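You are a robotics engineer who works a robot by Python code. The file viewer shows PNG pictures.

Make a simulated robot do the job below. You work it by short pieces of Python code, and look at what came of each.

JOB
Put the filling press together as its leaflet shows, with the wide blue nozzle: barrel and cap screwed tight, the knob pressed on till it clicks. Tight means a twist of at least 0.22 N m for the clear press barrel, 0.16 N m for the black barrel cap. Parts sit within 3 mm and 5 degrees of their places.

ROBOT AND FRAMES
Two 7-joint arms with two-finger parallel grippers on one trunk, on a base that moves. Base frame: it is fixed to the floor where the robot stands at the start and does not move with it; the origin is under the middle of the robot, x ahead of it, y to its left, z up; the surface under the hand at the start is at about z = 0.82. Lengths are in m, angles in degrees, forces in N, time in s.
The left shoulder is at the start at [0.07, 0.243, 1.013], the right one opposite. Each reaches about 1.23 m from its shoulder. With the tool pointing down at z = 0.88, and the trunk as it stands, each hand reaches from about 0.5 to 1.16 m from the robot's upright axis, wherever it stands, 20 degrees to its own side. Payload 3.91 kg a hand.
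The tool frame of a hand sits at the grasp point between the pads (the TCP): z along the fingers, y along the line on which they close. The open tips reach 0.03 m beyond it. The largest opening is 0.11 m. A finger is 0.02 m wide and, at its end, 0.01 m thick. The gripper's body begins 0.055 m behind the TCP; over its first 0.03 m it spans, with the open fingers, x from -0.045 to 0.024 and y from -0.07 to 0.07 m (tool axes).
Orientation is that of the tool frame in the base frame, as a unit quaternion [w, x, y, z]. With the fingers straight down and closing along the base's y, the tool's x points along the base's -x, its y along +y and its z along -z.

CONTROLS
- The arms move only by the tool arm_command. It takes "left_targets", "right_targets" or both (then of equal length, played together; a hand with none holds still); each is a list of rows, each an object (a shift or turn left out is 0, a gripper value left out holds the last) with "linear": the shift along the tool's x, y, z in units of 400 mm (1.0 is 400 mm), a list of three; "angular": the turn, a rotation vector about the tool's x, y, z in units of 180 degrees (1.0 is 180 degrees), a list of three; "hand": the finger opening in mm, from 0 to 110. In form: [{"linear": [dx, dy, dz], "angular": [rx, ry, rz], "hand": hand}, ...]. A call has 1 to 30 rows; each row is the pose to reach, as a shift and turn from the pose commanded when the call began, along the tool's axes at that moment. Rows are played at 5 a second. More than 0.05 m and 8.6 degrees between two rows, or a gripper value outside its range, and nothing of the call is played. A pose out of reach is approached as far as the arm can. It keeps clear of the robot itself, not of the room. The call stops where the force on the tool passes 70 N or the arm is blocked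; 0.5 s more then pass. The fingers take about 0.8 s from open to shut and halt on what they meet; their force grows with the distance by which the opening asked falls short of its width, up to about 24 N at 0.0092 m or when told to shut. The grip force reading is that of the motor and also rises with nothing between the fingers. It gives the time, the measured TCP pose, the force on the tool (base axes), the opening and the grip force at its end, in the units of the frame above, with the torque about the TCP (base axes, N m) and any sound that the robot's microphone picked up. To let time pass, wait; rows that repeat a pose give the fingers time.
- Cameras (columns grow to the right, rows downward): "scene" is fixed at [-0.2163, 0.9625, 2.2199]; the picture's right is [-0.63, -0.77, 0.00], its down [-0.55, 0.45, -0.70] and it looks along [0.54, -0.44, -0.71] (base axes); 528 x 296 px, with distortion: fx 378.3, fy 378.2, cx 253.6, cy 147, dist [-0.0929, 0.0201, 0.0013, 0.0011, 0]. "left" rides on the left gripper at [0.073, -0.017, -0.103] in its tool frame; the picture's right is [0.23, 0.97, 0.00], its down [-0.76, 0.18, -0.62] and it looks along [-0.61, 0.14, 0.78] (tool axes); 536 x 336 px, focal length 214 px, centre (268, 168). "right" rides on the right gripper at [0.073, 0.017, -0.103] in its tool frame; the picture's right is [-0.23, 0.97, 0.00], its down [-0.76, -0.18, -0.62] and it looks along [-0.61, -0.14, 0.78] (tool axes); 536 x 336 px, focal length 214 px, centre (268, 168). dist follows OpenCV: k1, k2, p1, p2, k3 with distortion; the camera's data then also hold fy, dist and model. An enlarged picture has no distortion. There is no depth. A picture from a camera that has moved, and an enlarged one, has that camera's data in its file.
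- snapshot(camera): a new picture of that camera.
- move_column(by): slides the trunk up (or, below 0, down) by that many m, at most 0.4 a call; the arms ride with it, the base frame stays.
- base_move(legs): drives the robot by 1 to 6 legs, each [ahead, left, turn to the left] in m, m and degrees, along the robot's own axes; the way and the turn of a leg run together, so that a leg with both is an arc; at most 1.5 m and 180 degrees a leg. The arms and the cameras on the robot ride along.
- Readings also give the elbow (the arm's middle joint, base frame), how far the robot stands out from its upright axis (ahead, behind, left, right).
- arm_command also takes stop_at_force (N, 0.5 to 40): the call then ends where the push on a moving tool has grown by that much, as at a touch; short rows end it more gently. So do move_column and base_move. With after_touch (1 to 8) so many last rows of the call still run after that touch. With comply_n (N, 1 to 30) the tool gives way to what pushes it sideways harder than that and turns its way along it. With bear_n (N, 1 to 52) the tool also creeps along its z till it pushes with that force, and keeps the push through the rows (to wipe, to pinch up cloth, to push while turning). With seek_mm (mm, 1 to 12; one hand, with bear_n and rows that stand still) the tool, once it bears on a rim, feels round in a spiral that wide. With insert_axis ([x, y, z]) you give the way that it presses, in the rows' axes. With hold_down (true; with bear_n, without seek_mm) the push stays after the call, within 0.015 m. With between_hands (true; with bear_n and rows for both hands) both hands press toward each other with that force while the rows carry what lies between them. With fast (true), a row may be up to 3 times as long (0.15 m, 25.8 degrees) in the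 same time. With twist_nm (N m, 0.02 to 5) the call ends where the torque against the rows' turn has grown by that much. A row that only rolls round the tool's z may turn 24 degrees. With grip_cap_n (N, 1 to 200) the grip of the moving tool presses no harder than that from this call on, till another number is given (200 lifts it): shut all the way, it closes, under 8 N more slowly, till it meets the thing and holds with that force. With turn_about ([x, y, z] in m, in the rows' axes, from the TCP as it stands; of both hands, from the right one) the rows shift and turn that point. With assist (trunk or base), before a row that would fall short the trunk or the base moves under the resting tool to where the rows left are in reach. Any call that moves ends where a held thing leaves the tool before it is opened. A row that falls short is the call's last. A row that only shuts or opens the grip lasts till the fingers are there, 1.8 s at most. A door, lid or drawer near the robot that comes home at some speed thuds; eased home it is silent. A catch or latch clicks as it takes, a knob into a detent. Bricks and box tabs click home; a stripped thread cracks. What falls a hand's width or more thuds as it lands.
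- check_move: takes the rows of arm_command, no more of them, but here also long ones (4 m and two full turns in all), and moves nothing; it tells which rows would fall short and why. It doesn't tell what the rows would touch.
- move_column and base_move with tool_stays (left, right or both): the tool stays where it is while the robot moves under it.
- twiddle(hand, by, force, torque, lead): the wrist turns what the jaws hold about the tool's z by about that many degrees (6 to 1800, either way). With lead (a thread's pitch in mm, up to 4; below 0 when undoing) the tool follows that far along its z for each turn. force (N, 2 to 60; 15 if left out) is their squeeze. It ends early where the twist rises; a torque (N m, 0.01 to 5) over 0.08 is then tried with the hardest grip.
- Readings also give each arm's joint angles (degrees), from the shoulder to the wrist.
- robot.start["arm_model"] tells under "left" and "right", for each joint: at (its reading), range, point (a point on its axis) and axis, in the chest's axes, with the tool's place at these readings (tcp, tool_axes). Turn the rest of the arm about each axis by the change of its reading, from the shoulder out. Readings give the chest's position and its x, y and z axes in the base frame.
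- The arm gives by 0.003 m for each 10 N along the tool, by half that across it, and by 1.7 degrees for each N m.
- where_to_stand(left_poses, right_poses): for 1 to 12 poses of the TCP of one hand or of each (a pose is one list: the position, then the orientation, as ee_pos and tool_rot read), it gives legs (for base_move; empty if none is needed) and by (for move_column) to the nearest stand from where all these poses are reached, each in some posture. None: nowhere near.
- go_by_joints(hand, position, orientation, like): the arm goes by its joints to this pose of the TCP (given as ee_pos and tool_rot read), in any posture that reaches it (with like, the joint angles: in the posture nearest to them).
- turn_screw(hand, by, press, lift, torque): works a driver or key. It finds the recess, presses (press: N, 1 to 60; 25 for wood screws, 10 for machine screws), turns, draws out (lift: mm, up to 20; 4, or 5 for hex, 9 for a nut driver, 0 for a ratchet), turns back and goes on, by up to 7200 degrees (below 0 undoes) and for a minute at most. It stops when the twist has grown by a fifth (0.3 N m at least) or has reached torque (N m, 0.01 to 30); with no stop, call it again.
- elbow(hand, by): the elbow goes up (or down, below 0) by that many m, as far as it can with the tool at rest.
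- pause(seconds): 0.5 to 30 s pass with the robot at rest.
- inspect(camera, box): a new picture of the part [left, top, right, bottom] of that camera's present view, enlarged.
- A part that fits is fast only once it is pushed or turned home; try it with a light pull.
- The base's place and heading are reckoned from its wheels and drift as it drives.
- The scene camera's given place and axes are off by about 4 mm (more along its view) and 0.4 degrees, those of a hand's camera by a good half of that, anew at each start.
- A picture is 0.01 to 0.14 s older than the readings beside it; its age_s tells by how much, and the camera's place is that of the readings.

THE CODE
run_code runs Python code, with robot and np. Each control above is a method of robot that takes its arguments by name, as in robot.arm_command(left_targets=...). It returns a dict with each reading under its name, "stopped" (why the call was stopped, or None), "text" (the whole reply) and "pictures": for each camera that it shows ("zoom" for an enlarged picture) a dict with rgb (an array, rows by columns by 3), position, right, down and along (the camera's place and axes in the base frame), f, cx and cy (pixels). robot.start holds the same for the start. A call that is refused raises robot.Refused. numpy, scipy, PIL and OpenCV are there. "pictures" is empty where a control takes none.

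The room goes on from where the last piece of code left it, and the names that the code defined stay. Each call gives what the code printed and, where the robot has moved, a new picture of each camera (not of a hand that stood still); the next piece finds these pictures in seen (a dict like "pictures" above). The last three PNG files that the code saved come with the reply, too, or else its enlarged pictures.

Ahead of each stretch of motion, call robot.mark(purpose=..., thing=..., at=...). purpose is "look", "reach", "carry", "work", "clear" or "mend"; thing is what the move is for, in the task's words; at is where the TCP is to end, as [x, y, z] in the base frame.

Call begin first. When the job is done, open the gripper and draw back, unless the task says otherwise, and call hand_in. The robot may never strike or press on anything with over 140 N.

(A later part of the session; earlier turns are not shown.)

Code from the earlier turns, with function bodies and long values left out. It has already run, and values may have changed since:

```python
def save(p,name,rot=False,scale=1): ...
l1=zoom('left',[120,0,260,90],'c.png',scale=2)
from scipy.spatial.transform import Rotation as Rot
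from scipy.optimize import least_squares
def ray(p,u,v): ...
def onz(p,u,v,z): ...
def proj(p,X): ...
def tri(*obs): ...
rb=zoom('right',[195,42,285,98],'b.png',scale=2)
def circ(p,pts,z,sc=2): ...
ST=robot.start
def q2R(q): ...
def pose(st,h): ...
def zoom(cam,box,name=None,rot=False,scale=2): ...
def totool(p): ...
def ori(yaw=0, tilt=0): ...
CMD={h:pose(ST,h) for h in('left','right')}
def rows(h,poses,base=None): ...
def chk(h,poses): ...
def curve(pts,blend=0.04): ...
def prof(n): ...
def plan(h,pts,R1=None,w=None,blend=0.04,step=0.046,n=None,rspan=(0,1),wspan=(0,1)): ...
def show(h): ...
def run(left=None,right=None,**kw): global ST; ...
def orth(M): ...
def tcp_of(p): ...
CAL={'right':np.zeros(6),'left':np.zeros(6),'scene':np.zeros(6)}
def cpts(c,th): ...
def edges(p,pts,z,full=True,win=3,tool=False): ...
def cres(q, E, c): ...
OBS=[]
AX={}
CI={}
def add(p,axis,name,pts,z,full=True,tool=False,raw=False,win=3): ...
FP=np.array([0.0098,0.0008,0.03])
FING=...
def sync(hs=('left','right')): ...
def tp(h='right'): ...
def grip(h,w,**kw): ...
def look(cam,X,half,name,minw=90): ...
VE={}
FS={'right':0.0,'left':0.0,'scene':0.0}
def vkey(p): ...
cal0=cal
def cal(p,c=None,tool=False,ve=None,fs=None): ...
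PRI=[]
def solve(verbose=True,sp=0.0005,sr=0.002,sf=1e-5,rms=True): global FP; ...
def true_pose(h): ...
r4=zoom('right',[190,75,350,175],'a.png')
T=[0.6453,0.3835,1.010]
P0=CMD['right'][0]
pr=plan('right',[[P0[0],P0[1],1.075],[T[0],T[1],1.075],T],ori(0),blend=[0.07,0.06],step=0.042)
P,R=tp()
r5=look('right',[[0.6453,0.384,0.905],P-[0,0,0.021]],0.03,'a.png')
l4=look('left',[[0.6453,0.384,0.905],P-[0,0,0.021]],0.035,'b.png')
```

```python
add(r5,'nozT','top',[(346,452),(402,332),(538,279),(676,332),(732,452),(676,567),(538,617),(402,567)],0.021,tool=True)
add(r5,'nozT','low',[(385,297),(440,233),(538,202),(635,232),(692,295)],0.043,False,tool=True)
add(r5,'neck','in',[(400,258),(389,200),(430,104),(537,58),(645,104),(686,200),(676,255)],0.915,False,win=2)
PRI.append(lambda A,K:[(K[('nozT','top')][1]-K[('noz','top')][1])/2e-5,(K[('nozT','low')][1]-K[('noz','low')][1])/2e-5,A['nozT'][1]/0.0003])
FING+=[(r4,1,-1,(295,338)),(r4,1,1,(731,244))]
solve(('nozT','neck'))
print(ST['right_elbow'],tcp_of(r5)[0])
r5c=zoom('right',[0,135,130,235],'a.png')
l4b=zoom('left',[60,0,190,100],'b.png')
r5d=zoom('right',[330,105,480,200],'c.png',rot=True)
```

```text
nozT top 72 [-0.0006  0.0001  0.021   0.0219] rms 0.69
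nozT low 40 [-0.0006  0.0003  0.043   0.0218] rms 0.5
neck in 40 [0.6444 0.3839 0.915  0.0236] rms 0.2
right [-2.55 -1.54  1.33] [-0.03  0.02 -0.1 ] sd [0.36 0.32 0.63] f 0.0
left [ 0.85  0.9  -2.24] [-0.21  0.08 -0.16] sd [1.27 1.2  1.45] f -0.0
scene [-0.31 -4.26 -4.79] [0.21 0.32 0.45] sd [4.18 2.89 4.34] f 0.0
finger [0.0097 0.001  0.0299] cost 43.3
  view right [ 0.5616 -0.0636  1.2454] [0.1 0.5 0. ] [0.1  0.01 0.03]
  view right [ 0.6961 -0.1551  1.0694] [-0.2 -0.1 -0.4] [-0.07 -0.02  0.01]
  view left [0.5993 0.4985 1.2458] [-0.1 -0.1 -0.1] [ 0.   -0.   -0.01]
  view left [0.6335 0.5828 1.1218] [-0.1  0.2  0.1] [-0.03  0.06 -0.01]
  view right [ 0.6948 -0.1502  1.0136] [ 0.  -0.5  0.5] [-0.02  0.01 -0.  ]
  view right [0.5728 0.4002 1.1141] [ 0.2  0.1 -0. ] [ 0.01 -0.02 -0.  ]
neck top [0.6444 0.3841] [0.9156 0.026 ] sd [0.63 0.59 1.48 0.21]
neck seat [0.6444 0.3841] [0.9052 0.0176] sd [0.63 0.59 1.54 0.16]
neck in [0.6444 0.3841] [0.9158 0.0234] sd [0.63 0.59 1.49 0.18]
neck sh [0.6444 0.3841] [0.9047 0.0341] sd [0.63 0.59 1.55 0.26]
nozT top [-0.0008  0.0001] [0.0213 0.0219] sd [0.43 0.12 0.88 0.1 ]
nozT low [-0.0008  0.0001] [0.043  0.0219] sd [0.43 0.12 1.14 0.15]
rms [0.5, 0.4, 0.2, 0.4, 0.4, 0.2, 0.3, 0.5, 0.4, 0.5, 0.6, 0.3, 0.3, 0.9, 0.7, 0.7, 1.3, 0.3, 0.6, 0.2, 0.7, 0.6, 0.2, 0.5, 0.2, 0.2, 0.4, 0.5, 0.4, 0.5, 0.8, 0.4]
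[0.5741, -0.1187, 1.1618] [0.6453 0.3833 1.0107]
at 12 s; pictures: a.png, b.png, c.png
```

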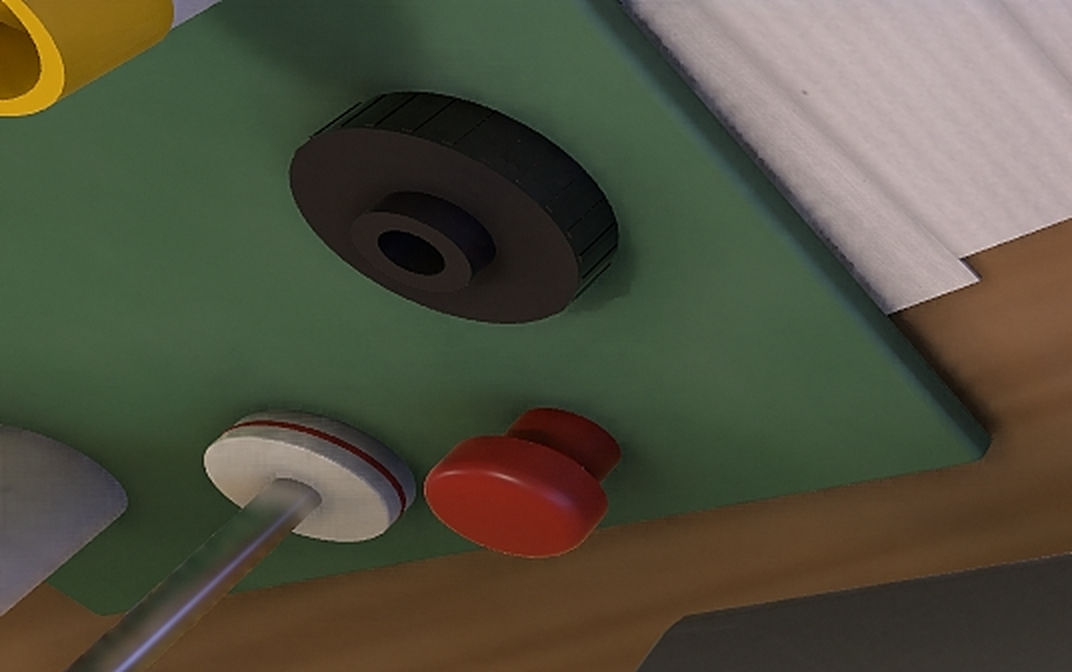

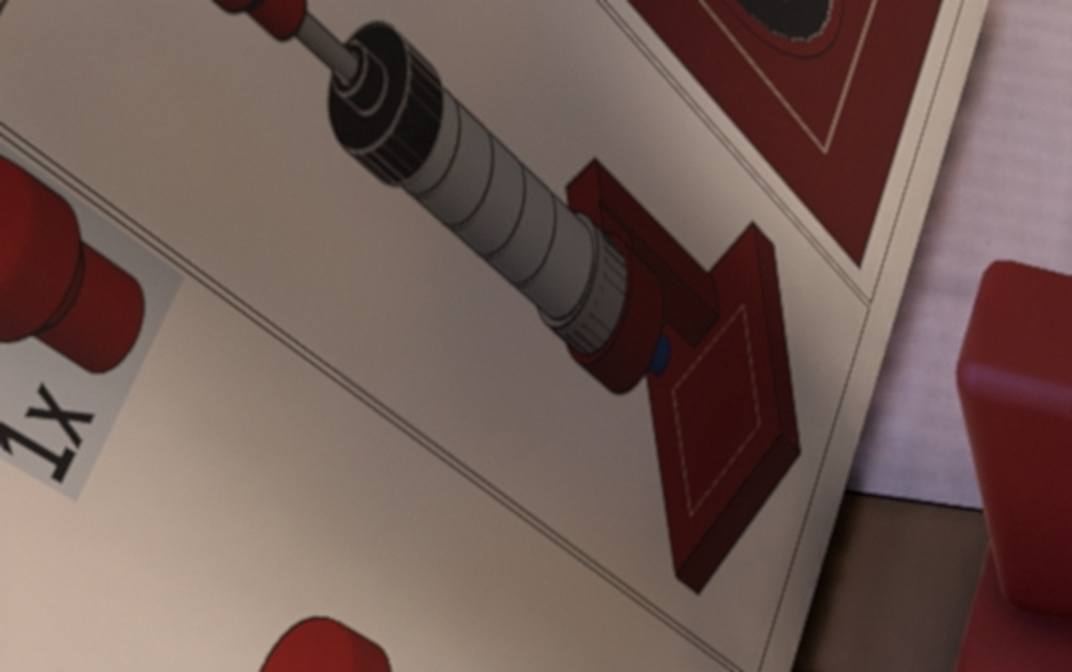

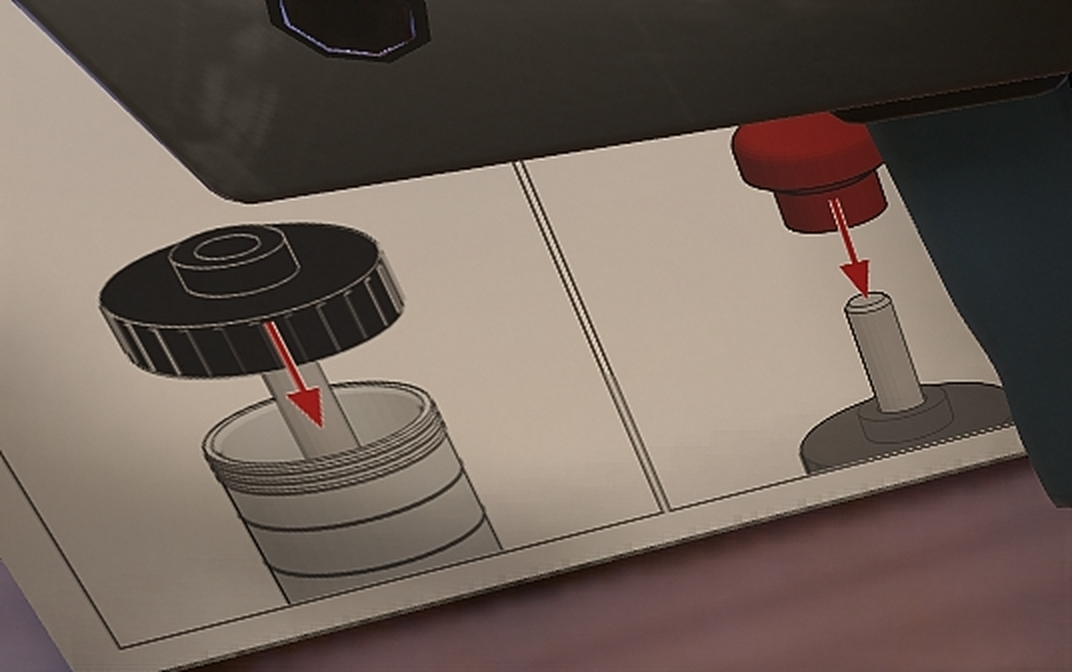

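```python
robot.mark(purpose='carry',thing='wide blue nozzle',at=[0.6438,0.384,0.948])
P0=CMD['right'][0]
r=run(right=plan('right',[P0+[-0.0017,0.0006,-0.02],P0+[-0.0017,0.0006,-0.048]],blend=0.01,step=0.018))
P,R=tp()
l5=look('left',[[0.6444,0.384,0.905],[0.6444,0.384,0.94]],0.03,'a.png')
r6=look('right',[[0.6444,0.384,0.905],P-[0,0,0.021]],0.03,'b.png')
```

```text
right pos [0.6456 0.385  0.9637] err mm [2.  0.9 1.7] rot err [0.11 0.34 0.11] F [0.5, -0.1, -0.6] T [0.01, 0.02, -0.02] w 0.0426 g 24.2 q [103.9, -9.1, -89.0, 78.5, -76.4, 91.1, -92.2]
t 12.8 stopped: None {"right joints allow a turn about the tool's z of": [280.0, -80.0]}
right true [0.6451 0.3848 0.963 ] z-axis lean deg [-0.3   0.08] yaw 0.1
at 13 s; pictures: scene, right, a.png, b.png
```

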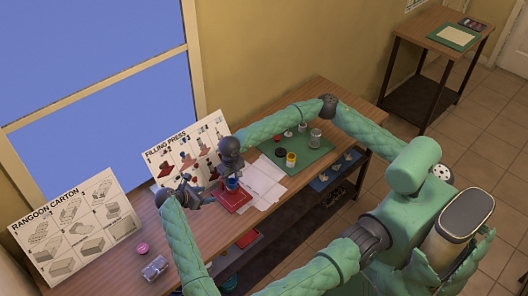

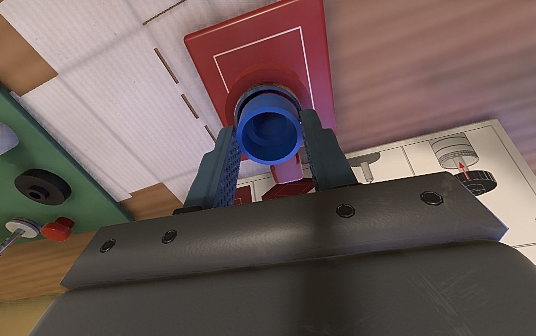

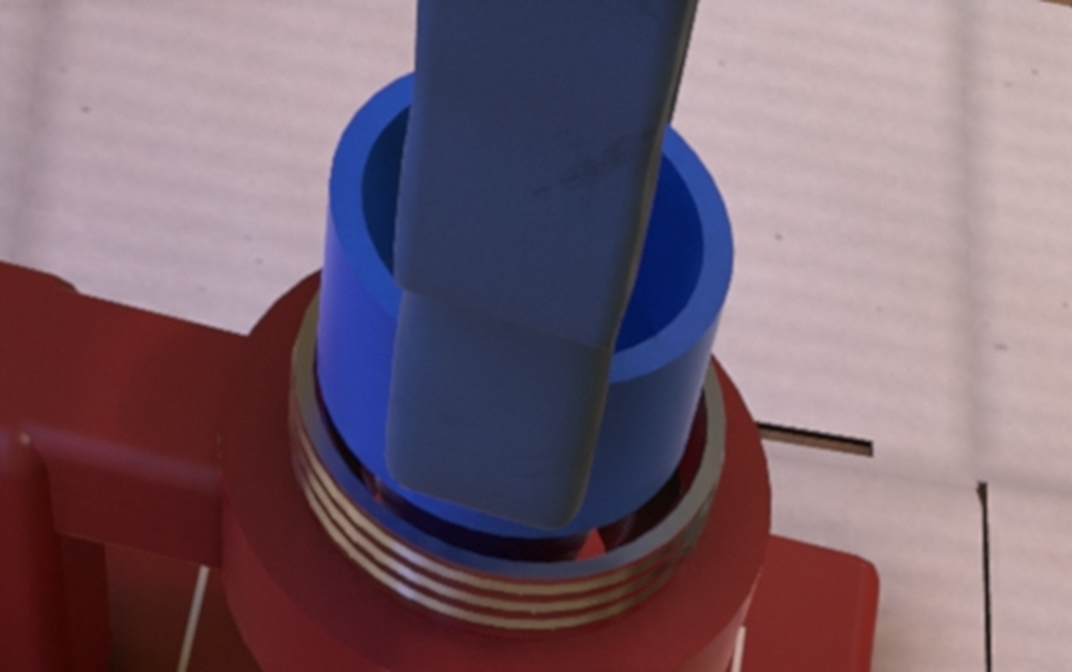

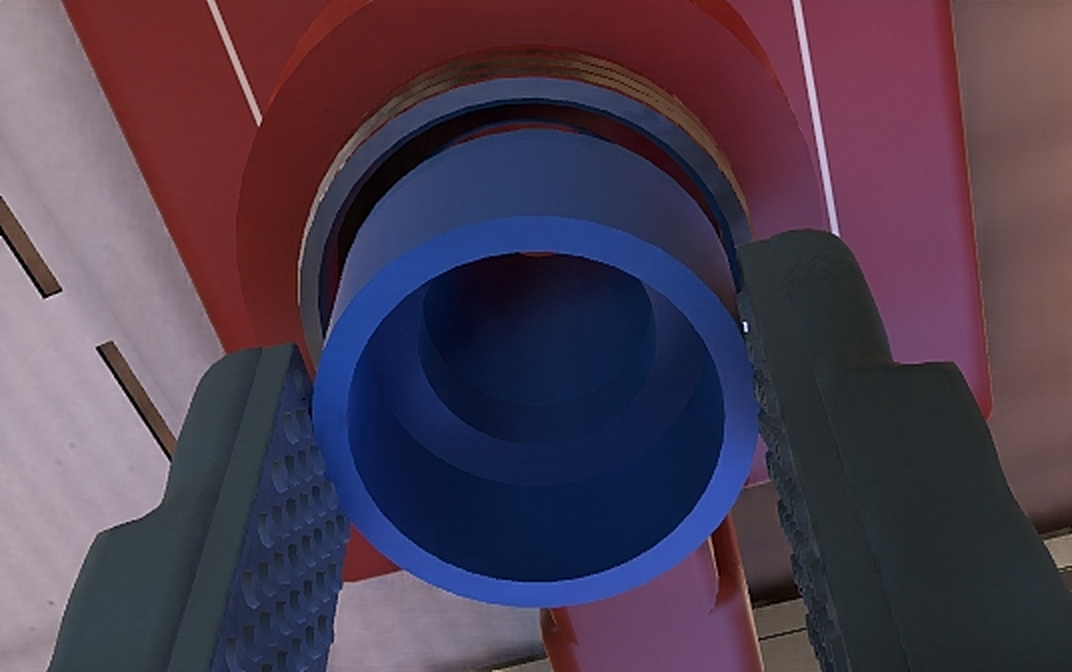

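```python
add(r6,'neck','top',[(303,280),(335,190),(420,108),(535,78),(650,108),(730,195)],0.9156,False,win=2)
print(tcp_of(r6)[0],circ(cal(l5),[(410,73),(355,118),(329,190),(345,255),(398,315),(612,383),(690,350),(733,260),(715,180),(670,127)],0.9417))
P0=CMD['right'][0]
d=np.array([-0.0008,-0.0006,0])
r=run(right=[(P0+d+[0,0,-z],ori(0),None) for z in (0.002,0.005,0.008,0.011,0.013,0.0145,0.016,0.017)],stop_at_force=3)
P,R=tp()
l6=look('left',[[0.6444,0.384,0.905],[0.6444,0.384,0.93]],0.03,'a.png')
```

```text
neck top 25 [0.6447 0.3843 0.9156 0.0255] rms 0.19
[0.6446 0.3846 0.9624] [0.6454 0.3855 0.9417 0.0217]
right pos [0.644  0.3834 0.9487] err mm [ 1.2 -0.1  3.7] rot err [0.23 0.34 0.11] F [0.6, -0.2, 0.8] T [0.05, 0.0, 0.02] w 0.0426 g 23.8 q [103.2, -8.9, -89.6, 79.2, -77.0, 90.4, -91.8]
t 14.7 stopped: stopped in row 7 (right hand): the force on the tool changed by as much as was asked; the commanded pose now lies on the row's line, as far along as the tool got {"right joints allow a turn about the tool's z of": [280.0, -80.0], 'stopped in row 7 (right hand)': "the force on the tool changed by as much as was asked; the commanded pose now lies on the row's line, as far along as the tool got"}
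right true [0.6439 0.3839 0.9485] z-axis lean deg [-0.31  0.12] yaw 0.1
at 15 s; pictures: scene, right, a.png
```

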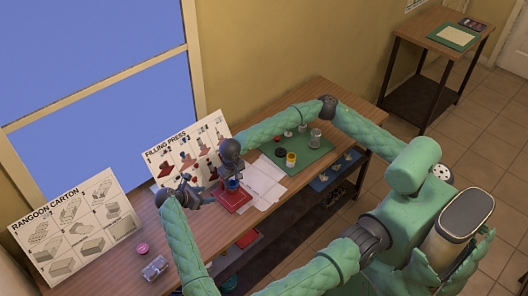

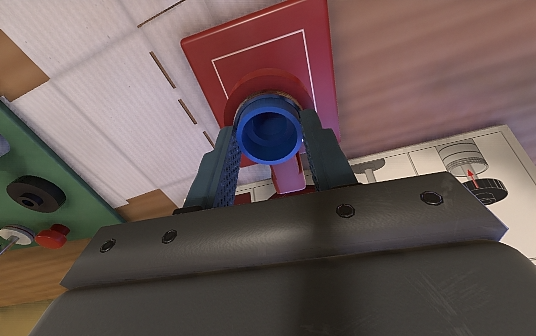

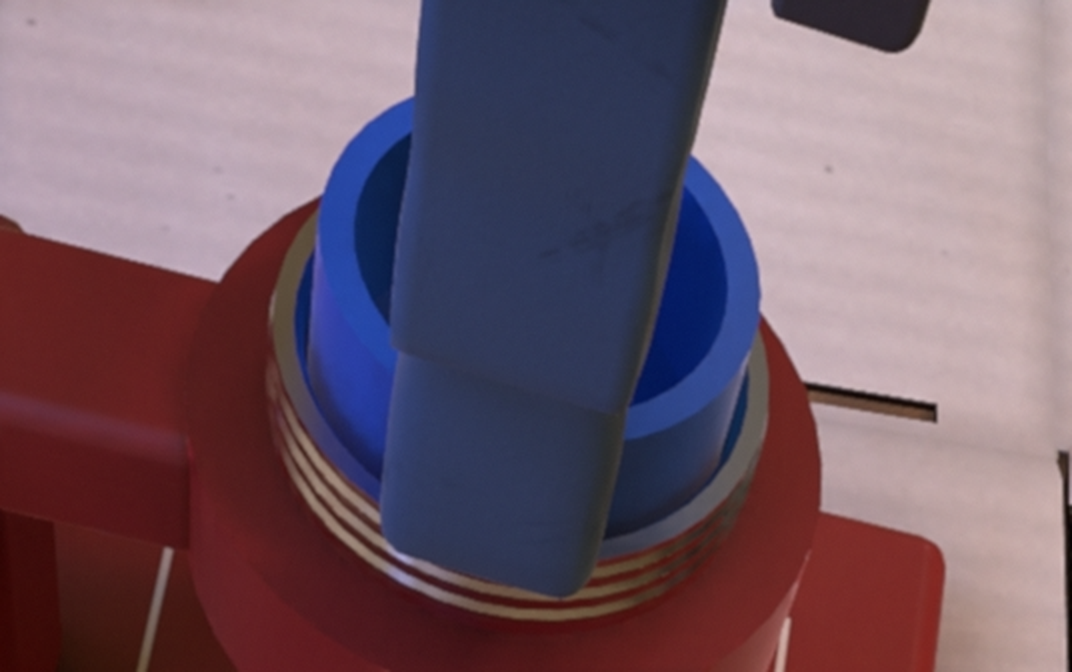

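```python
CMD['right']=(np.r_[CMD['right'][0][:2],0.9477],ori(0))
print(circ(cal(rb),[(345,215),(390,112),(460,60),(540,46),(640,78),(720,165),(753,280),(735,375)],0.846),circ(cal(rb),[(254,410),(290,300),(370,226),(470,212),(600,272),(690,440),(650,590),(500,667),(350,612)],0.93))
robot.mark(purpose='clear',thing='wide blue nozzle',at=CMD['right'][0].tolist())
grip('right',58)
B=[0.643,-0.130,0.985]
robot.mark(purpose='reach',thing='clear press barrel',at=[0.643,-0.131,0.92])
P0=CMD['right'][0]
pr=plan('right',[[P0[0],P0[1],1.025],[B[0],B[1],1.025],B],ori(48),w=76,blend=[0.055,0.038],rspan=(0.06,0.95),wspan=(0.05,0.6));print(len(pr))
r=run(right=pr)
P,R=tp()
r7=look('right',[[0.643,-0.131,0.93],[0.643,-0.131,0.83]],0.033,'a.png')
l7=look('left',[[0.6444,0.384,0.905],[0.6444,0.384,0.93]],0.03,'b.png')
```

```text
[ 0.6424 -0.1314  0.846   0.0295] [ 0.642  -0.1317  0.93    0.0258]
right pos [0.6444 0.3836 0.949 ] err mm [1.6 0.1 1.3] rot err [-0.11  0.34  0.11] F [0.1, 0.0, 0.0] T [0.0, -0.01, 0.0] w 0.0574 g 0.1 q [103.2, -9.0, -89.6, 79.0, -77.0, 90.5, -91.9]
t 15.3 stopped: None {'left_mean force': [-0.28, -0.34, 0.32], 'right_mean force': [-0.29, -0.04, -0.21], "right joints allow a turn about the tool's z of": [280.0, -80.0]}
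16
right pos [ 0.6422 -0.1311  0.9857] err mm [-0.8 -1.1  0.7] rot err [ 0.05 -0.1  -0.1 ] F [0.3, 0.0, 0.1] T [-0.03, -0.01, -0.01] w 0.0757 g 0.0 q [98.8, 44.8, -80.7, 118.2, -77.3, 100.2, -152.8]
t 19.1 stopped: None {"right joints allow a turn about the tool's z of": [330.0, -20.0]}
right true [ 0.642  -0.1305  0.9854] z-axis lean deg [0.03 0.09] yaw 47.9
at 19 s; pictures: scene, right, a.png, b.png
```

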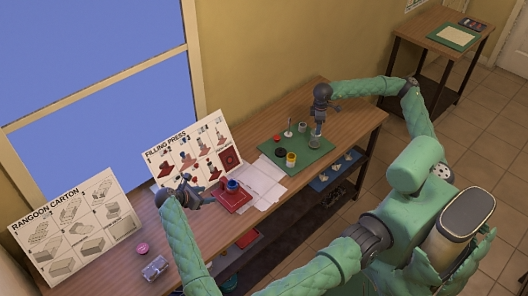

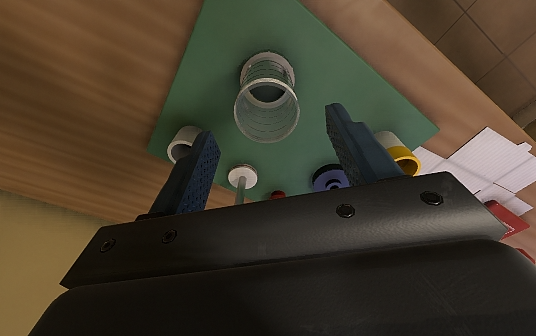

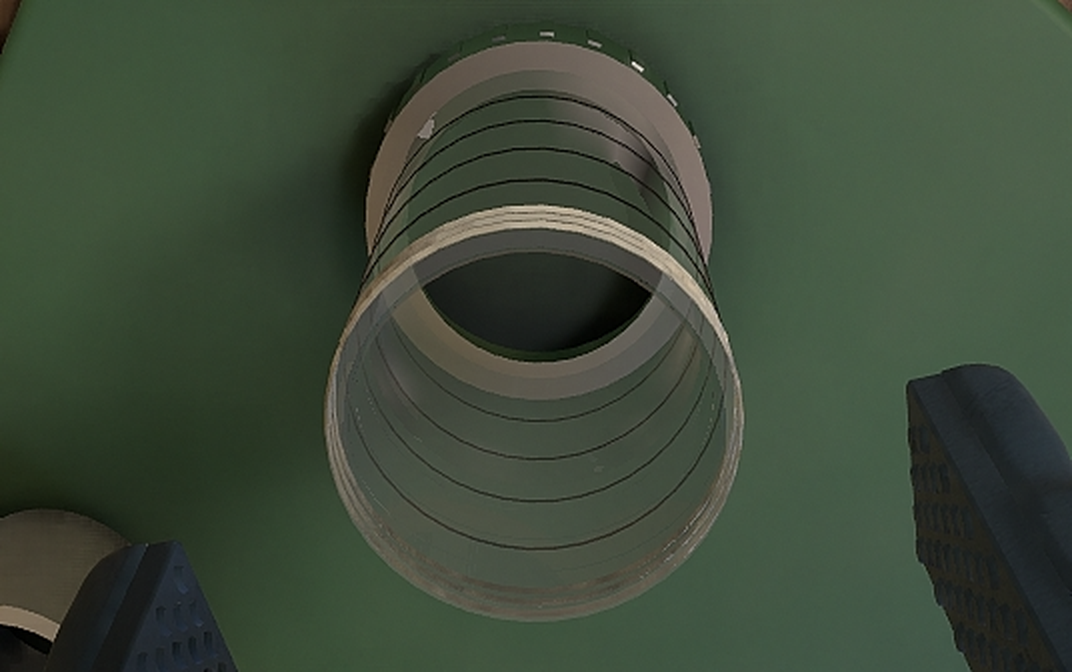

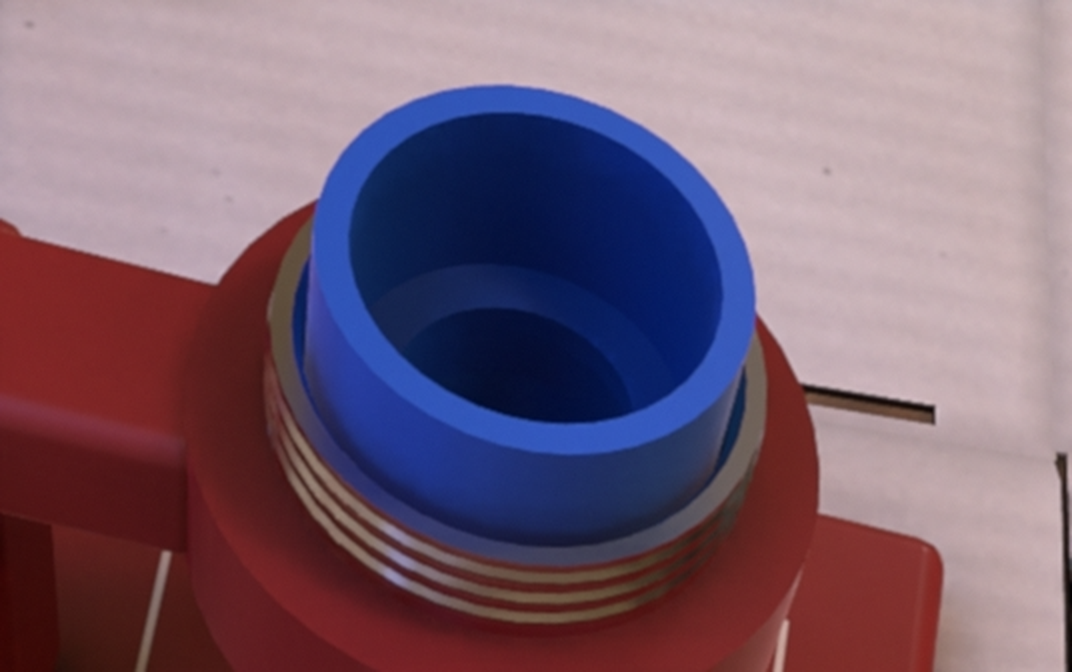

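```python
add(rb,'bar','col',[(350,195),(390,112),(460,60),(540,46),(640,78),(720,165),(753,280),(738,368)],0.846,False,win=2)
add(r7,'bar','col',[(368,235),(372,165),(425,82),(540,41),(650,80),(706,165),(712,235)],0.846,False,win=2)
add(rb,'bar','top',[(262,475),(290,545),(350,612),(420,653),(500,667),(590,644),(650,590)],0.93,False,win=2)
add(r7,'bar','top',[(345,505),(385,562),(455,607),(535,621),(615,606),(685,562),(725,505)],0.93,False,win=2)
add(rb,'bar','g4',[(345,508),(390,565),(450,602),(510,614),(580,599),(630,563)],0.90,raw=True)
add(r7,'bar','g4',[(375,462),(410,507),(470,539),(537,549),(600,539),(665,505)],0.90,raw=True)
add(l7,'nozS','top',[(314,230),(355,135),(500,85),(660,145),(755,300),(715,405),(575,454),(400,385)],0.9272)
solve(('bar','nozS','neck'),rms=False)
print(tcp_of(r7)[0])
print('bore',circ(cal(r7),[(420,285),(470,342),(540,362),(610,342),(660,285)],0.842),'wall',circ(cal(r7),[(400,310),(460,378),(540,400),(620,378),(680,310)],0.846))
```

```text
bar col 38 [ 0.6426 -0.1315  0.846   0.0297] rms 0.2
bar col 40 [ 0.6426 -0.1306  0.846   0.0295] rms 0.68
bar top 34 [ 0.6422 -0.1318  0.93    0.0258] rms 0.2
bar top 40 [ 0.643  -0.1311  0.93    0.0252] rms 0.24
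bar g4 6 [ 0.6487 -0.1345  0.9     0.0226] rms 0.1
bar g4 6 [ 0.6459 -0.1287  0.9     0.0273] rms 0.71
nozS top 71 [0.6446 0.3841 0.9272 0.0221] rms 0.48
right [-2.82 -1.06  1.14] [ 0.13  0.15 -0.04] sd [0.34 0.27 0.61] f 0.0
left [ 0.47  0.56 -1.66] [-0.22  0.1  -0.17] sd [1.19 1.16 1.4 ] f -0.0
scene [-0.   -3.06 -4.85] [0.18 0.32 0.42] sd [4.15 2.8  4.34] f 0.0
finger [0.0097 0.001  0.0298] cost 73.8
  view right [ 0.5616 -0.0636  1.2454] [ 0.6  0.9 -0.1] [ 0.1  -0.03  0.05]
  view right [ 0.6961 -0.1551  1.0694] [-0.2 -0.1 -0.4] [-0.06 -0.04  0.02]
  view left [0.5993 0.4985 1.2458] [-0.1 -0.1 -0.2] [ 0.01 -0.01 -0.01]
  view left [0.6335 0.5828 1.1218] [-0.1  0.2  0.1] [-0.04  0.05 -0.01]
  view right [ 0.6948 -0.1502  1.0136] [-0.1 -0.7  0.5] [-0.01  0.   -0.  ]
  view right [0.5728 0.4002 1.1141] [ 0.6  0.2 -0. ] [ 0.02 -0.05 -0.  ]
  view right [0.572  0.4014 1.0657] [-0.4 -0.2  0. ] [-0.01  0.02 -0.  ]
  view right [ 0.5803 -0.173   1.0881] [-0.3 -0.2  0.1] [-0.16 -0.01 -0.  ]
  view left [0.6337 0.5826 1.1215] [-0.  0. -0.] [0.   0.01 0.  ]
neck top [0.6447 0.3841] [0.9155 0.0259] sd [0.56 0.43 1.34 0.19]
neck seat [0.6447 0.3841] [0.905  0.0175] sd [0.56 0.43 1.39 0.15]
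neck in [0.6447 0.3841] [0.9155 0.0234] sd [0.56 0.43 1.34 0.16]
neck sh [0.6447 0.3841] [0.9045 0.0341] sd [0.56 0.43 1.39 0.24]
bar col [ 0.6431 -0.1313] [0.8436 0.0298] sd [0.44 0.33 1.71 0.16]
bar top [ 0.6431 -0.1313] [0.9286 0.0257] sd [0.44 0.33 1.21 0.24]
bar g4 [ 0.6431 -0.1313] [0.9105 0.0248] sd [0.44 0.33 1.42 0.35]
nozS top [0.6449 0.3848] [0.9275 0.022 ] sd [ 4.29 71.07 69.78  7.85]
[ 0.6418 -0.13    0.9852]
bore [ 0.6434 -0.1302  0.842   0.0232] wall [ 0.6452 -0.129   0.846   0.0267]
at 19 s; pictures: none, as the robot has not moved
```

```python
OBS[:]=[o for o in OBS if o[2]!='g4' and o[1]!='nozS'];CI.pop(('bar','g4'));CI.pop(('nozS','top'));AX.pop('nozS')
solve(('bar','neck'),rms=False)
robot.mark(purpose='reach',thing='clear press barrel',at=[0.643,-0.131,0.921])
P0=CMD['right'][0]
r=run(right=plan('right',[P0+[0.001,-0.0008,-0.064]],step=0.024))
P,R=tp()
r8=zoom('right',[165,70,375,202],'a.png')
```

```text
right [-2.84 -1.07  1.11] [ 0.13  0.16 -0.04] sd [0.34 0.28 0.61] f 0.0
left [ 0.46  0.63 -1.67] [-0.21  0.1  -0.15] sd [1.24 1.18 1.4 ] f -0.0
scene [ 0.04 -3.1  -4.85] [0.18 0.32 0.42] sd [4.15 2.8  4.34] f 0.0
finger [0.0097 0.0011 0.0298] cost 54.9
  view right [ 0.5616 -0.0636  1.2454] [ 0.6  0.9 -0.1] [ 0.1  -0.03  0.05]
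  view right [ 0.6961 -0.1551  1.0694] [-0.2 -0.1 -0.4] [-0.06 -0.04  0.03]
  view left [0.5993 0.4985 1.2458] [-0.1 -0.1 -0.2] [ 0.01 -0.01 -0.01]
  view left [0.6335 0.5828 1.1218] [-0.1  0.2  0.1] [-0.04  0.06 -0.01]
  view right [ 0.6948 -0.1502  1.0136] [-0.1 -0.6  0.5] [-0.01  0.   -0.  ]
  view right [0.5728 0.4002 1.1141] [ 0.6  0.2 -0. ] [ 0.02 -0.05 -0.  ]
  view right [0.572  0.4014 1.0657] [-0.4 -0.2  0. ] [-0.01  0.02 -0.  ]
  view right [ 0.5803 -0.173   1.0881] [-0.3 -0.3  0.2] [-0.16 -0.01 -0.  ]
neck top [0.6447 0.3841] [0.9155 0.0259] sd [0.56 0.43 1.34 0.19]
neck seat [0.6447 0.3841] [0.905  0.0175] sd [0.56 0.43 1.39 0.15]
neck in [0.6447 0.3841] [0.9155 0.0234] sd [0.56 0.43 1.34 0.16]
neck sh [0.6447 0.3841] [0.9045 0.0341] sd [0.56 0.43 1.39 0.24]
bar col [ 0.6431 -0.1313] [0.8434 0.0298] sd [0.44 0.33 1.73 0.17]
bar top [ 0.6431 -0.1313] [0.9285 0.0257] sd [0.44 0.33 1.2  0.24]
right pos [ 0.6439 -0.1314  0.922 ] err mm [-0.1 -0.6  1. ] rot err [0.06 0.15 0.01] F [0.5, -0.1, 0.1] T [-0.01, -0.01, -0.01] w 0.0757 g 0.0 q [94.8, 45.6, -83.5, 120.0, -82.3, 96.6, -152.9]
t 20.4 stopped: None {"right joints allow a turn about the tool's z of": [330.0, -20.0]}
right true [ 0.643  -0.131   0.9217] z-axis lean deg [-0.12  0.09] yaw 48.0
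at 20 s; pictures: scene, right, a.png
```

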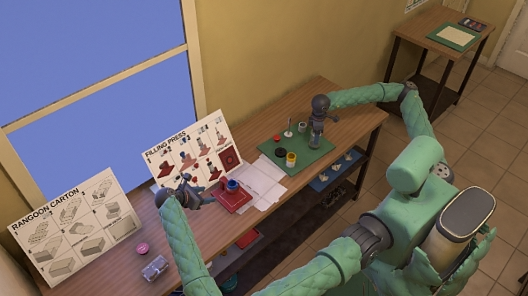

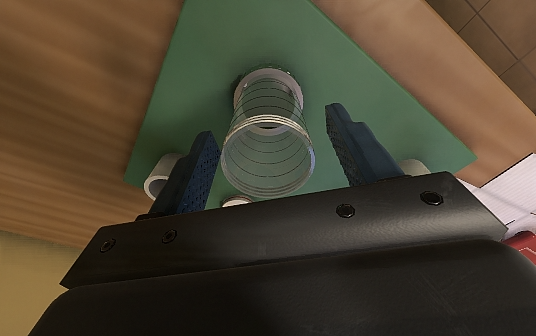

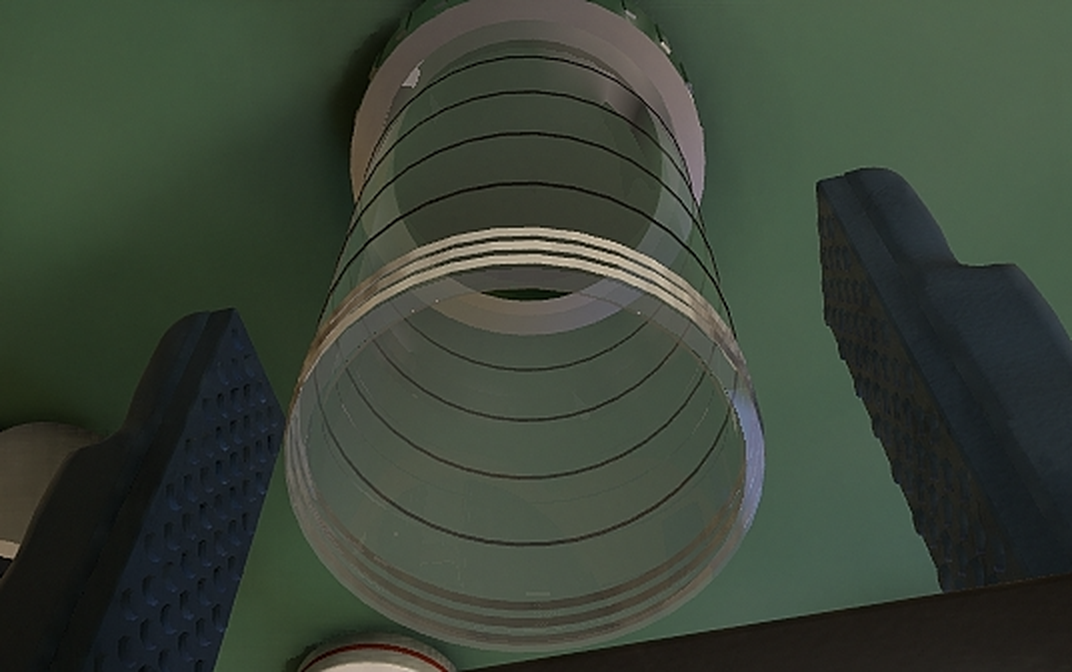

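```python
add(r8,'bar','top',[(295,510),(335,575),(410,628),(525,651),(640,627),(715,574),(757,505)],0.9285,False,win=2)
add(r8,'bar','col',[(351,180),(360,105),(400,43),(460,6),(595,6),(655,43),(696,105),(705,180)],0.8434,raw=True)
solve(('bar',),rms=False)
P,R=tcp_of(r8);v=VE[vkey(r8)]
for n in('top','col'): print(n,R.T@(np.r_[AX['bar'],CI[('bar',n)][0]]-P-v[:3]))
```

```text
bar top 37 [ 0.6437 -0.1303  0.9285  0.0261] rms 0.18
bar col 8 [ 0.6435 -0.13    0.8434  0.0303] rms 0.41
right [-2.89 -0.87  1.17] [ 0.2   0.16 -0.02] sd [0.34 0.25 0.61] f 0.0
left [ 0.43  0.6  -1.63] [-0.21  0.1  -0.15] sd [1.24 1.18 1.4 ] f -0.0
scene [ 0.01 -2.76 -4.89] [0.17 0.32 0.42] sd [4.15 2.79 4.34] f 0.0
finger [0.0097 0.001  0.0298] cost 59.8
  view right [ 0.5616 -0.0636  1.2454] [ 0.6  0.9 -0.2] [ 0.11 -0.04  0.07]
  view right [ 0.6961 -0.1551  1.0694] [-0.2 -0.2 -0.4] [-0.06 -0.04  0.03]
  view left [0.5993 0.4985 1.2458] [-0.1 -0.1 -0.2] [ 0.01 -0.01 -0.01]
  view left [0.6335 0.5828 1.1218] [-0.1  0.2  0.1] [-0.04  0.06 -0.01]
  view right [ 0.6948 -0.1502  1.0136] [-0.1 -0.8  0.6] [-0.01  0.   -0.  ]
  view right [0.5728 0.4002 1.1141] [ 0.6  0.2 -0. ] [ 0.02 -0.05 -0.  ]
  view right [0.572  0.4014 1.0657] [-0.4 -0.2  0. ] [-0.01  0.02 -0.  ]
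  view right [ 0.5803 -0.173   1.0881] [-0.3  0.1  0.6] [-0.12  0.02 -0.  ]
  view right [ 0.5808 -0.1736  1.0244] [ 0.  -0.2 -0.4] [-0.1  -0.08 -0.  ]
bar col [ 0.6427 -0.1311] [0.8457 0.0297] sd [0.35 0.28 1.2  0.13]
bar top [ 0.6427 -0.1311] [0.9297 0.0256] sd [0.35 0.28 0.85 0.17]
top [-0.0001 -0.0006 -0.0087]
col [-0.     -0.0008  0.0753]
at 20 s; pictures: none, as the robot has not moved
```

```python
grip('right',0)
tp()
r9=zoom('right',[155,58,380,200],'a.png')
print('plate back-left',tri((cal(r5),886/2,352/2),(cal(l1),816/2,561/2)))
print('white corner',tri((cal(r5),770/2,217/2),(cal(l1),722/2,358/2),(cal(l4),283/2,580/2)))
print('white corner front',onz(cal(l4),574/2,639/2,0.835))
print('left edge',onz(cal(r5),848/2,2/2,0.834),onz(cal(r6),950/2,2/2,0.834),onz(cal(r5),885/2,320/2,0.834))
RL=ori(93,55);print(RL.apply([-0.01,0,0.03]))
```

```text
right pos [ 0.6441 -0.1315  0.9218] err mm [ 0.1 -0.7  0.8] rot err [0.27 0.24 0.05] F [-0.1, -1.5, 0.6] T [-0.07, 0.08, 0.0] w 0.0502 g 23.5 q [94.7, 45.6, -83.4, 120.0, -82.2, 96.6, -152.9]
t 21.7 stopped: None {'left_mean force': [0.32, 0.29, -0.04], 'right_mean force': [0.25, -0.46, 0.56], "right joints allow a turn about the tool's z of": [330.0, -20.0]}
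right true [ 0.6435 -0.1309  0.9215] z-axis lean deg [-0.19  0.22] yaw 48.1
plate back-left (array([0.7262, 0.453 , 0.827 ]), [0.0005, 0.0005])
white corner (array([0.6844, 0.428 , 0.8342]), [0.0004, 0.0002, 0.0004])
white corner front [0.6004 0.4229 0.835 ]
left edge [0.6438 0.4482 0.834 ] [0.6478 0.4485 0.834 ] [0.7146 0.4517 0.834 ]
[ 0.001  -0.0188 -0.0254]
at 22 s; pictures: scene, right, a.png
```

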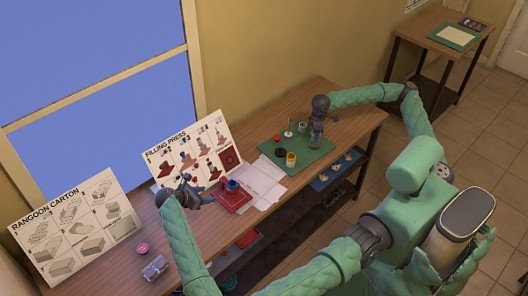

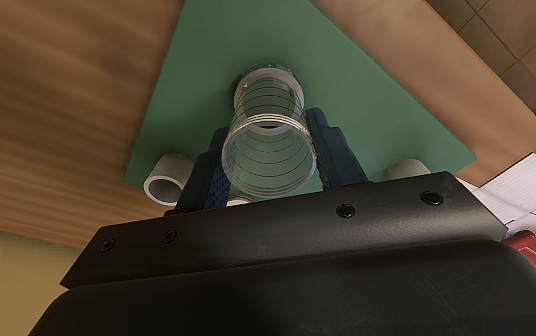

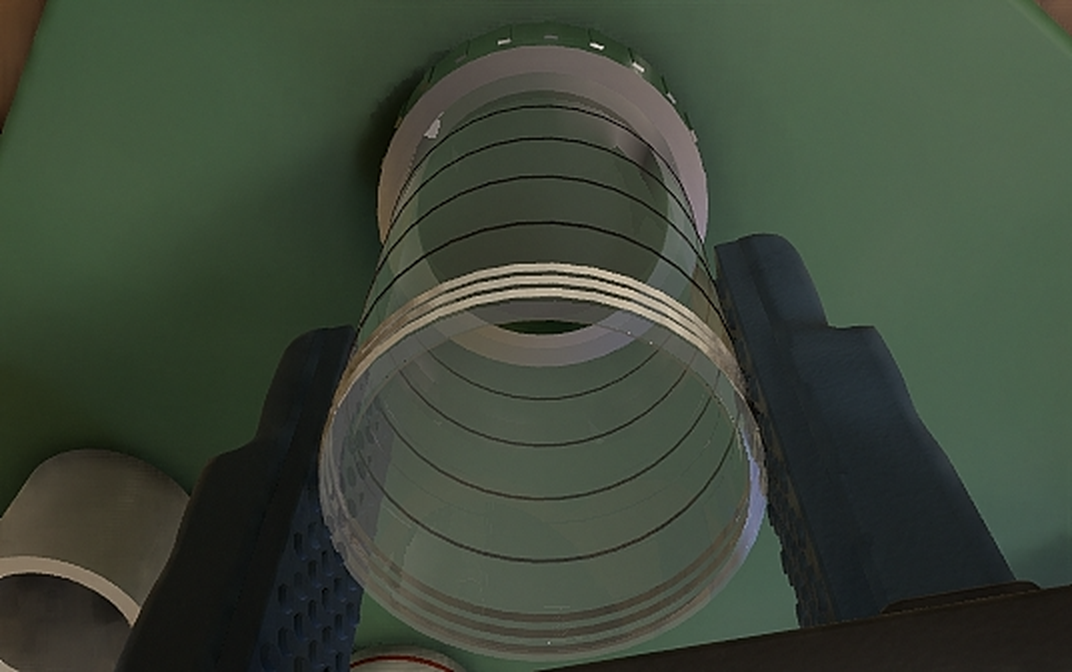

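```python
T=[0.6437,0.3840,1.027]
robot.mark(purpose='carry',thing='clear press barrel',at=[0.6445,0.384,1.0])
P0=CMD['right'][0]
pr=plan('right',[[P0[0],P0[1],1.06],[T[0],T[1],1.06],T],ori(48),blend=[0.075,0.032],step=0.042);print(len(pr))
pl=plan('left',[[0.635,0.452,0.90],[0.635,0.452,0.868]],RL,n=len(pr),blend=0.03)
r=run(left=pl,right=pr)
P,R=tp();tp('left')
r10=zoom('right',[205,55,335,137],'a.png')
l8=zoom('left',[130,0,390,163],'b.png')
s7=look('scene',[[0.645,0.42,0.82],[0.645,0.384,1.05]],0.06,'c.png')
```

```text
18
left pos [0.6373 0.4493 0.8681] err mm [ 2.3 -2.7  0.1] rot err [-0.01 -0.02 -0.06] F [-0.1, -0.3, 0.2] T [-0.03, 0.01, 0.01] w 0.06 g 0.0 q [-31.7, 101.3, 21.7, 110.3, 152.1, -59.7, 94.6]
right pos [0.6462 0.383  1.0291] err mm [ 2.5 -1.   2.1] rot err [0.16 0.2  0.01] F [0.1, -0.5, -1.4] T [0.0, -0.03, -0.03] w 0.0502 g 24.6 q [105.0, -9.6, -83.2, 76.1, -76.9, 97.0, -140.6]
t 26.3 stopped: None {"left joints allow a turn about the tool's z of": [270.0, -80.0], "right joints allow a turn about the tool's z of": [330.0, -30.0]}
right true [0.6456 0.3835 1.0294] z-axis lean deg [-0.16  0.19] yaw 48.0
left true [0.6363 0.4504 0.8682] z-axis lean deg [  2.44 -46.86] yaw 92.9
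at 26 s; pictures: scene, right, left, a.png, b.png, c.png
```

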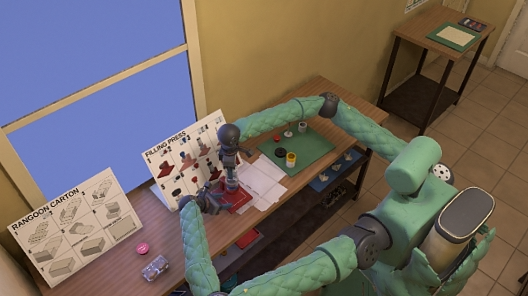

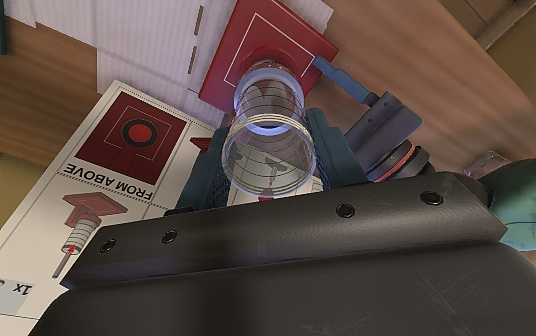

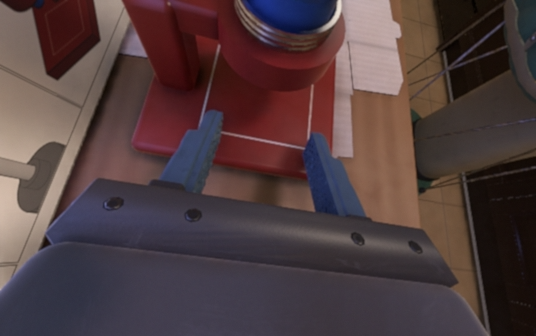

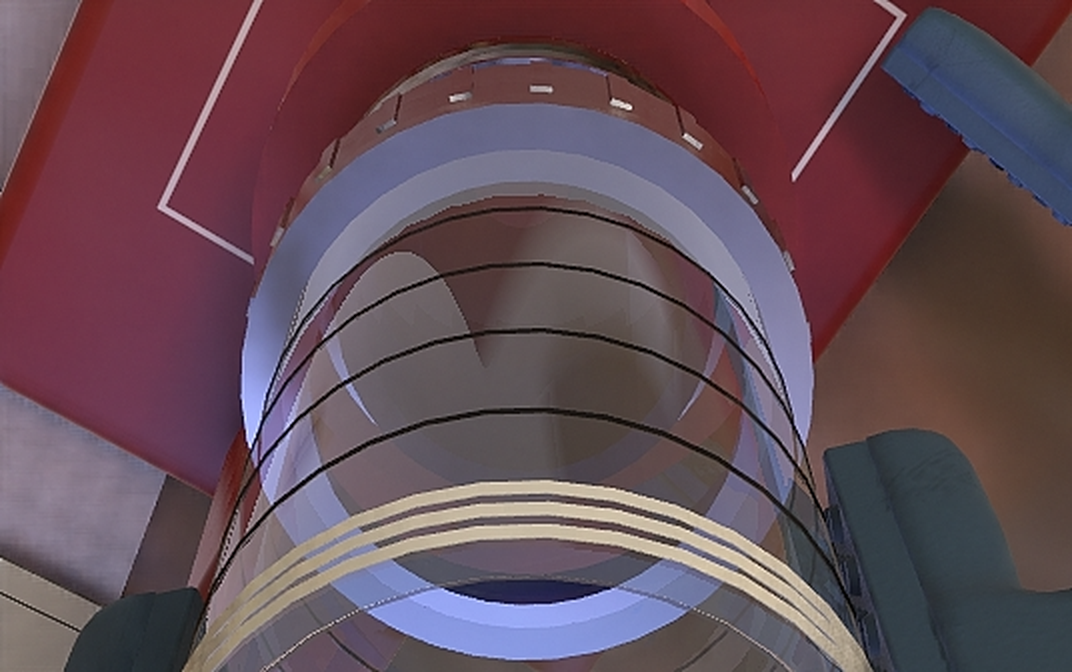

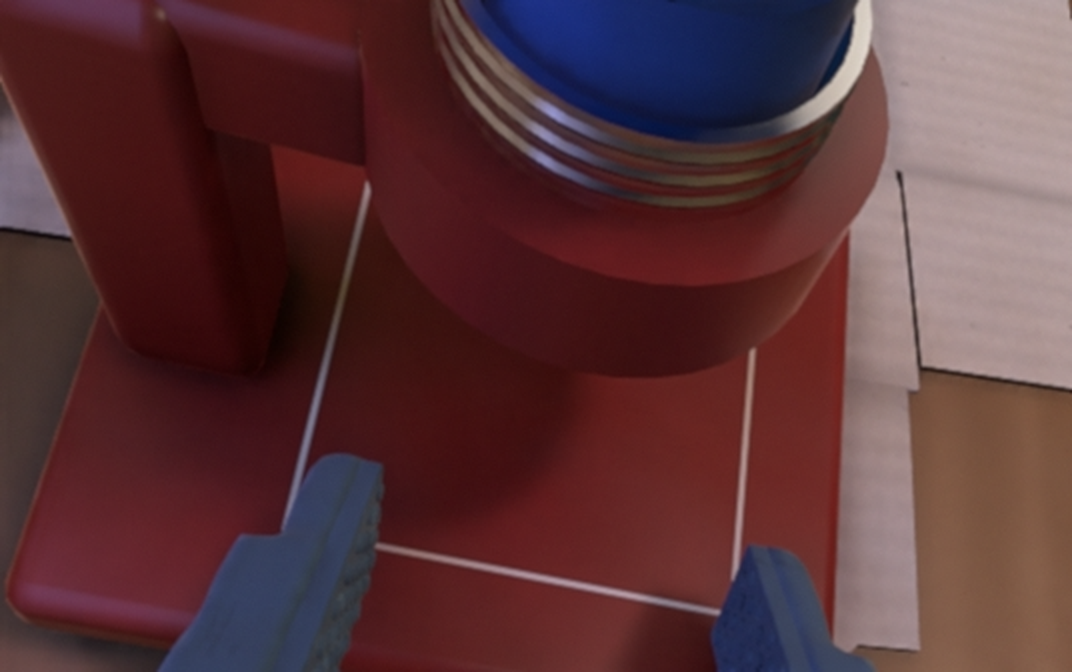

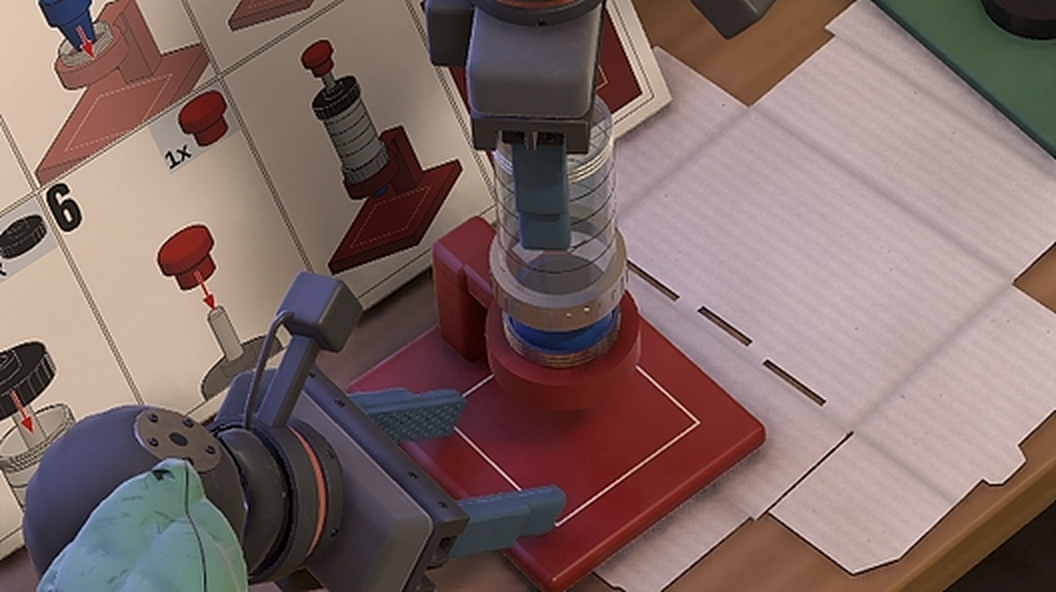

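```python
P0=CMD['left'][0]
robot.mark(purpose='work',thing='filling press stand (steady it)',at=[0.636,0.451,0.859])
r=run(left=[(P0+[0,0.001,-z],RL,None) for z in (0.003,0.006,0.008,0.0095,0.011,0.012,0.012)],stop_at_force=25)
tp('left');P,R=tp()
r10=zoom('right',[200,40,340,128],'a.png')
l8=zoom('left',[215,0,365,94],'b.png')
```

```text
left pos [0.6362 0.4514 0.8623] err mm [ 1.2 -1.6  6.3] rot err [-0.65 -0.69 -0.09] F [-0.1, 0.1, 18.8] T [-0.37, -0.22, 0.0] w 0.06 g 0.0 q [-32.8, 101.2, 21.9, 109.9, 152.7, -59.2, 92.9]
t 27.9 stopped: None {"left joints allow a turn about the tool's z of": [270.0, -90.0]}
left true [0.6358 0.4523 0.8622] z-axis lean deg [  2.74 -47.21] yaw 91.9
right true [0.6452 0.3833 1.0294] z-axis lean deg [-0.15  0.2 ] yaw 48.0
at 28 s; pictures: scene, left, a.png, b.png
```

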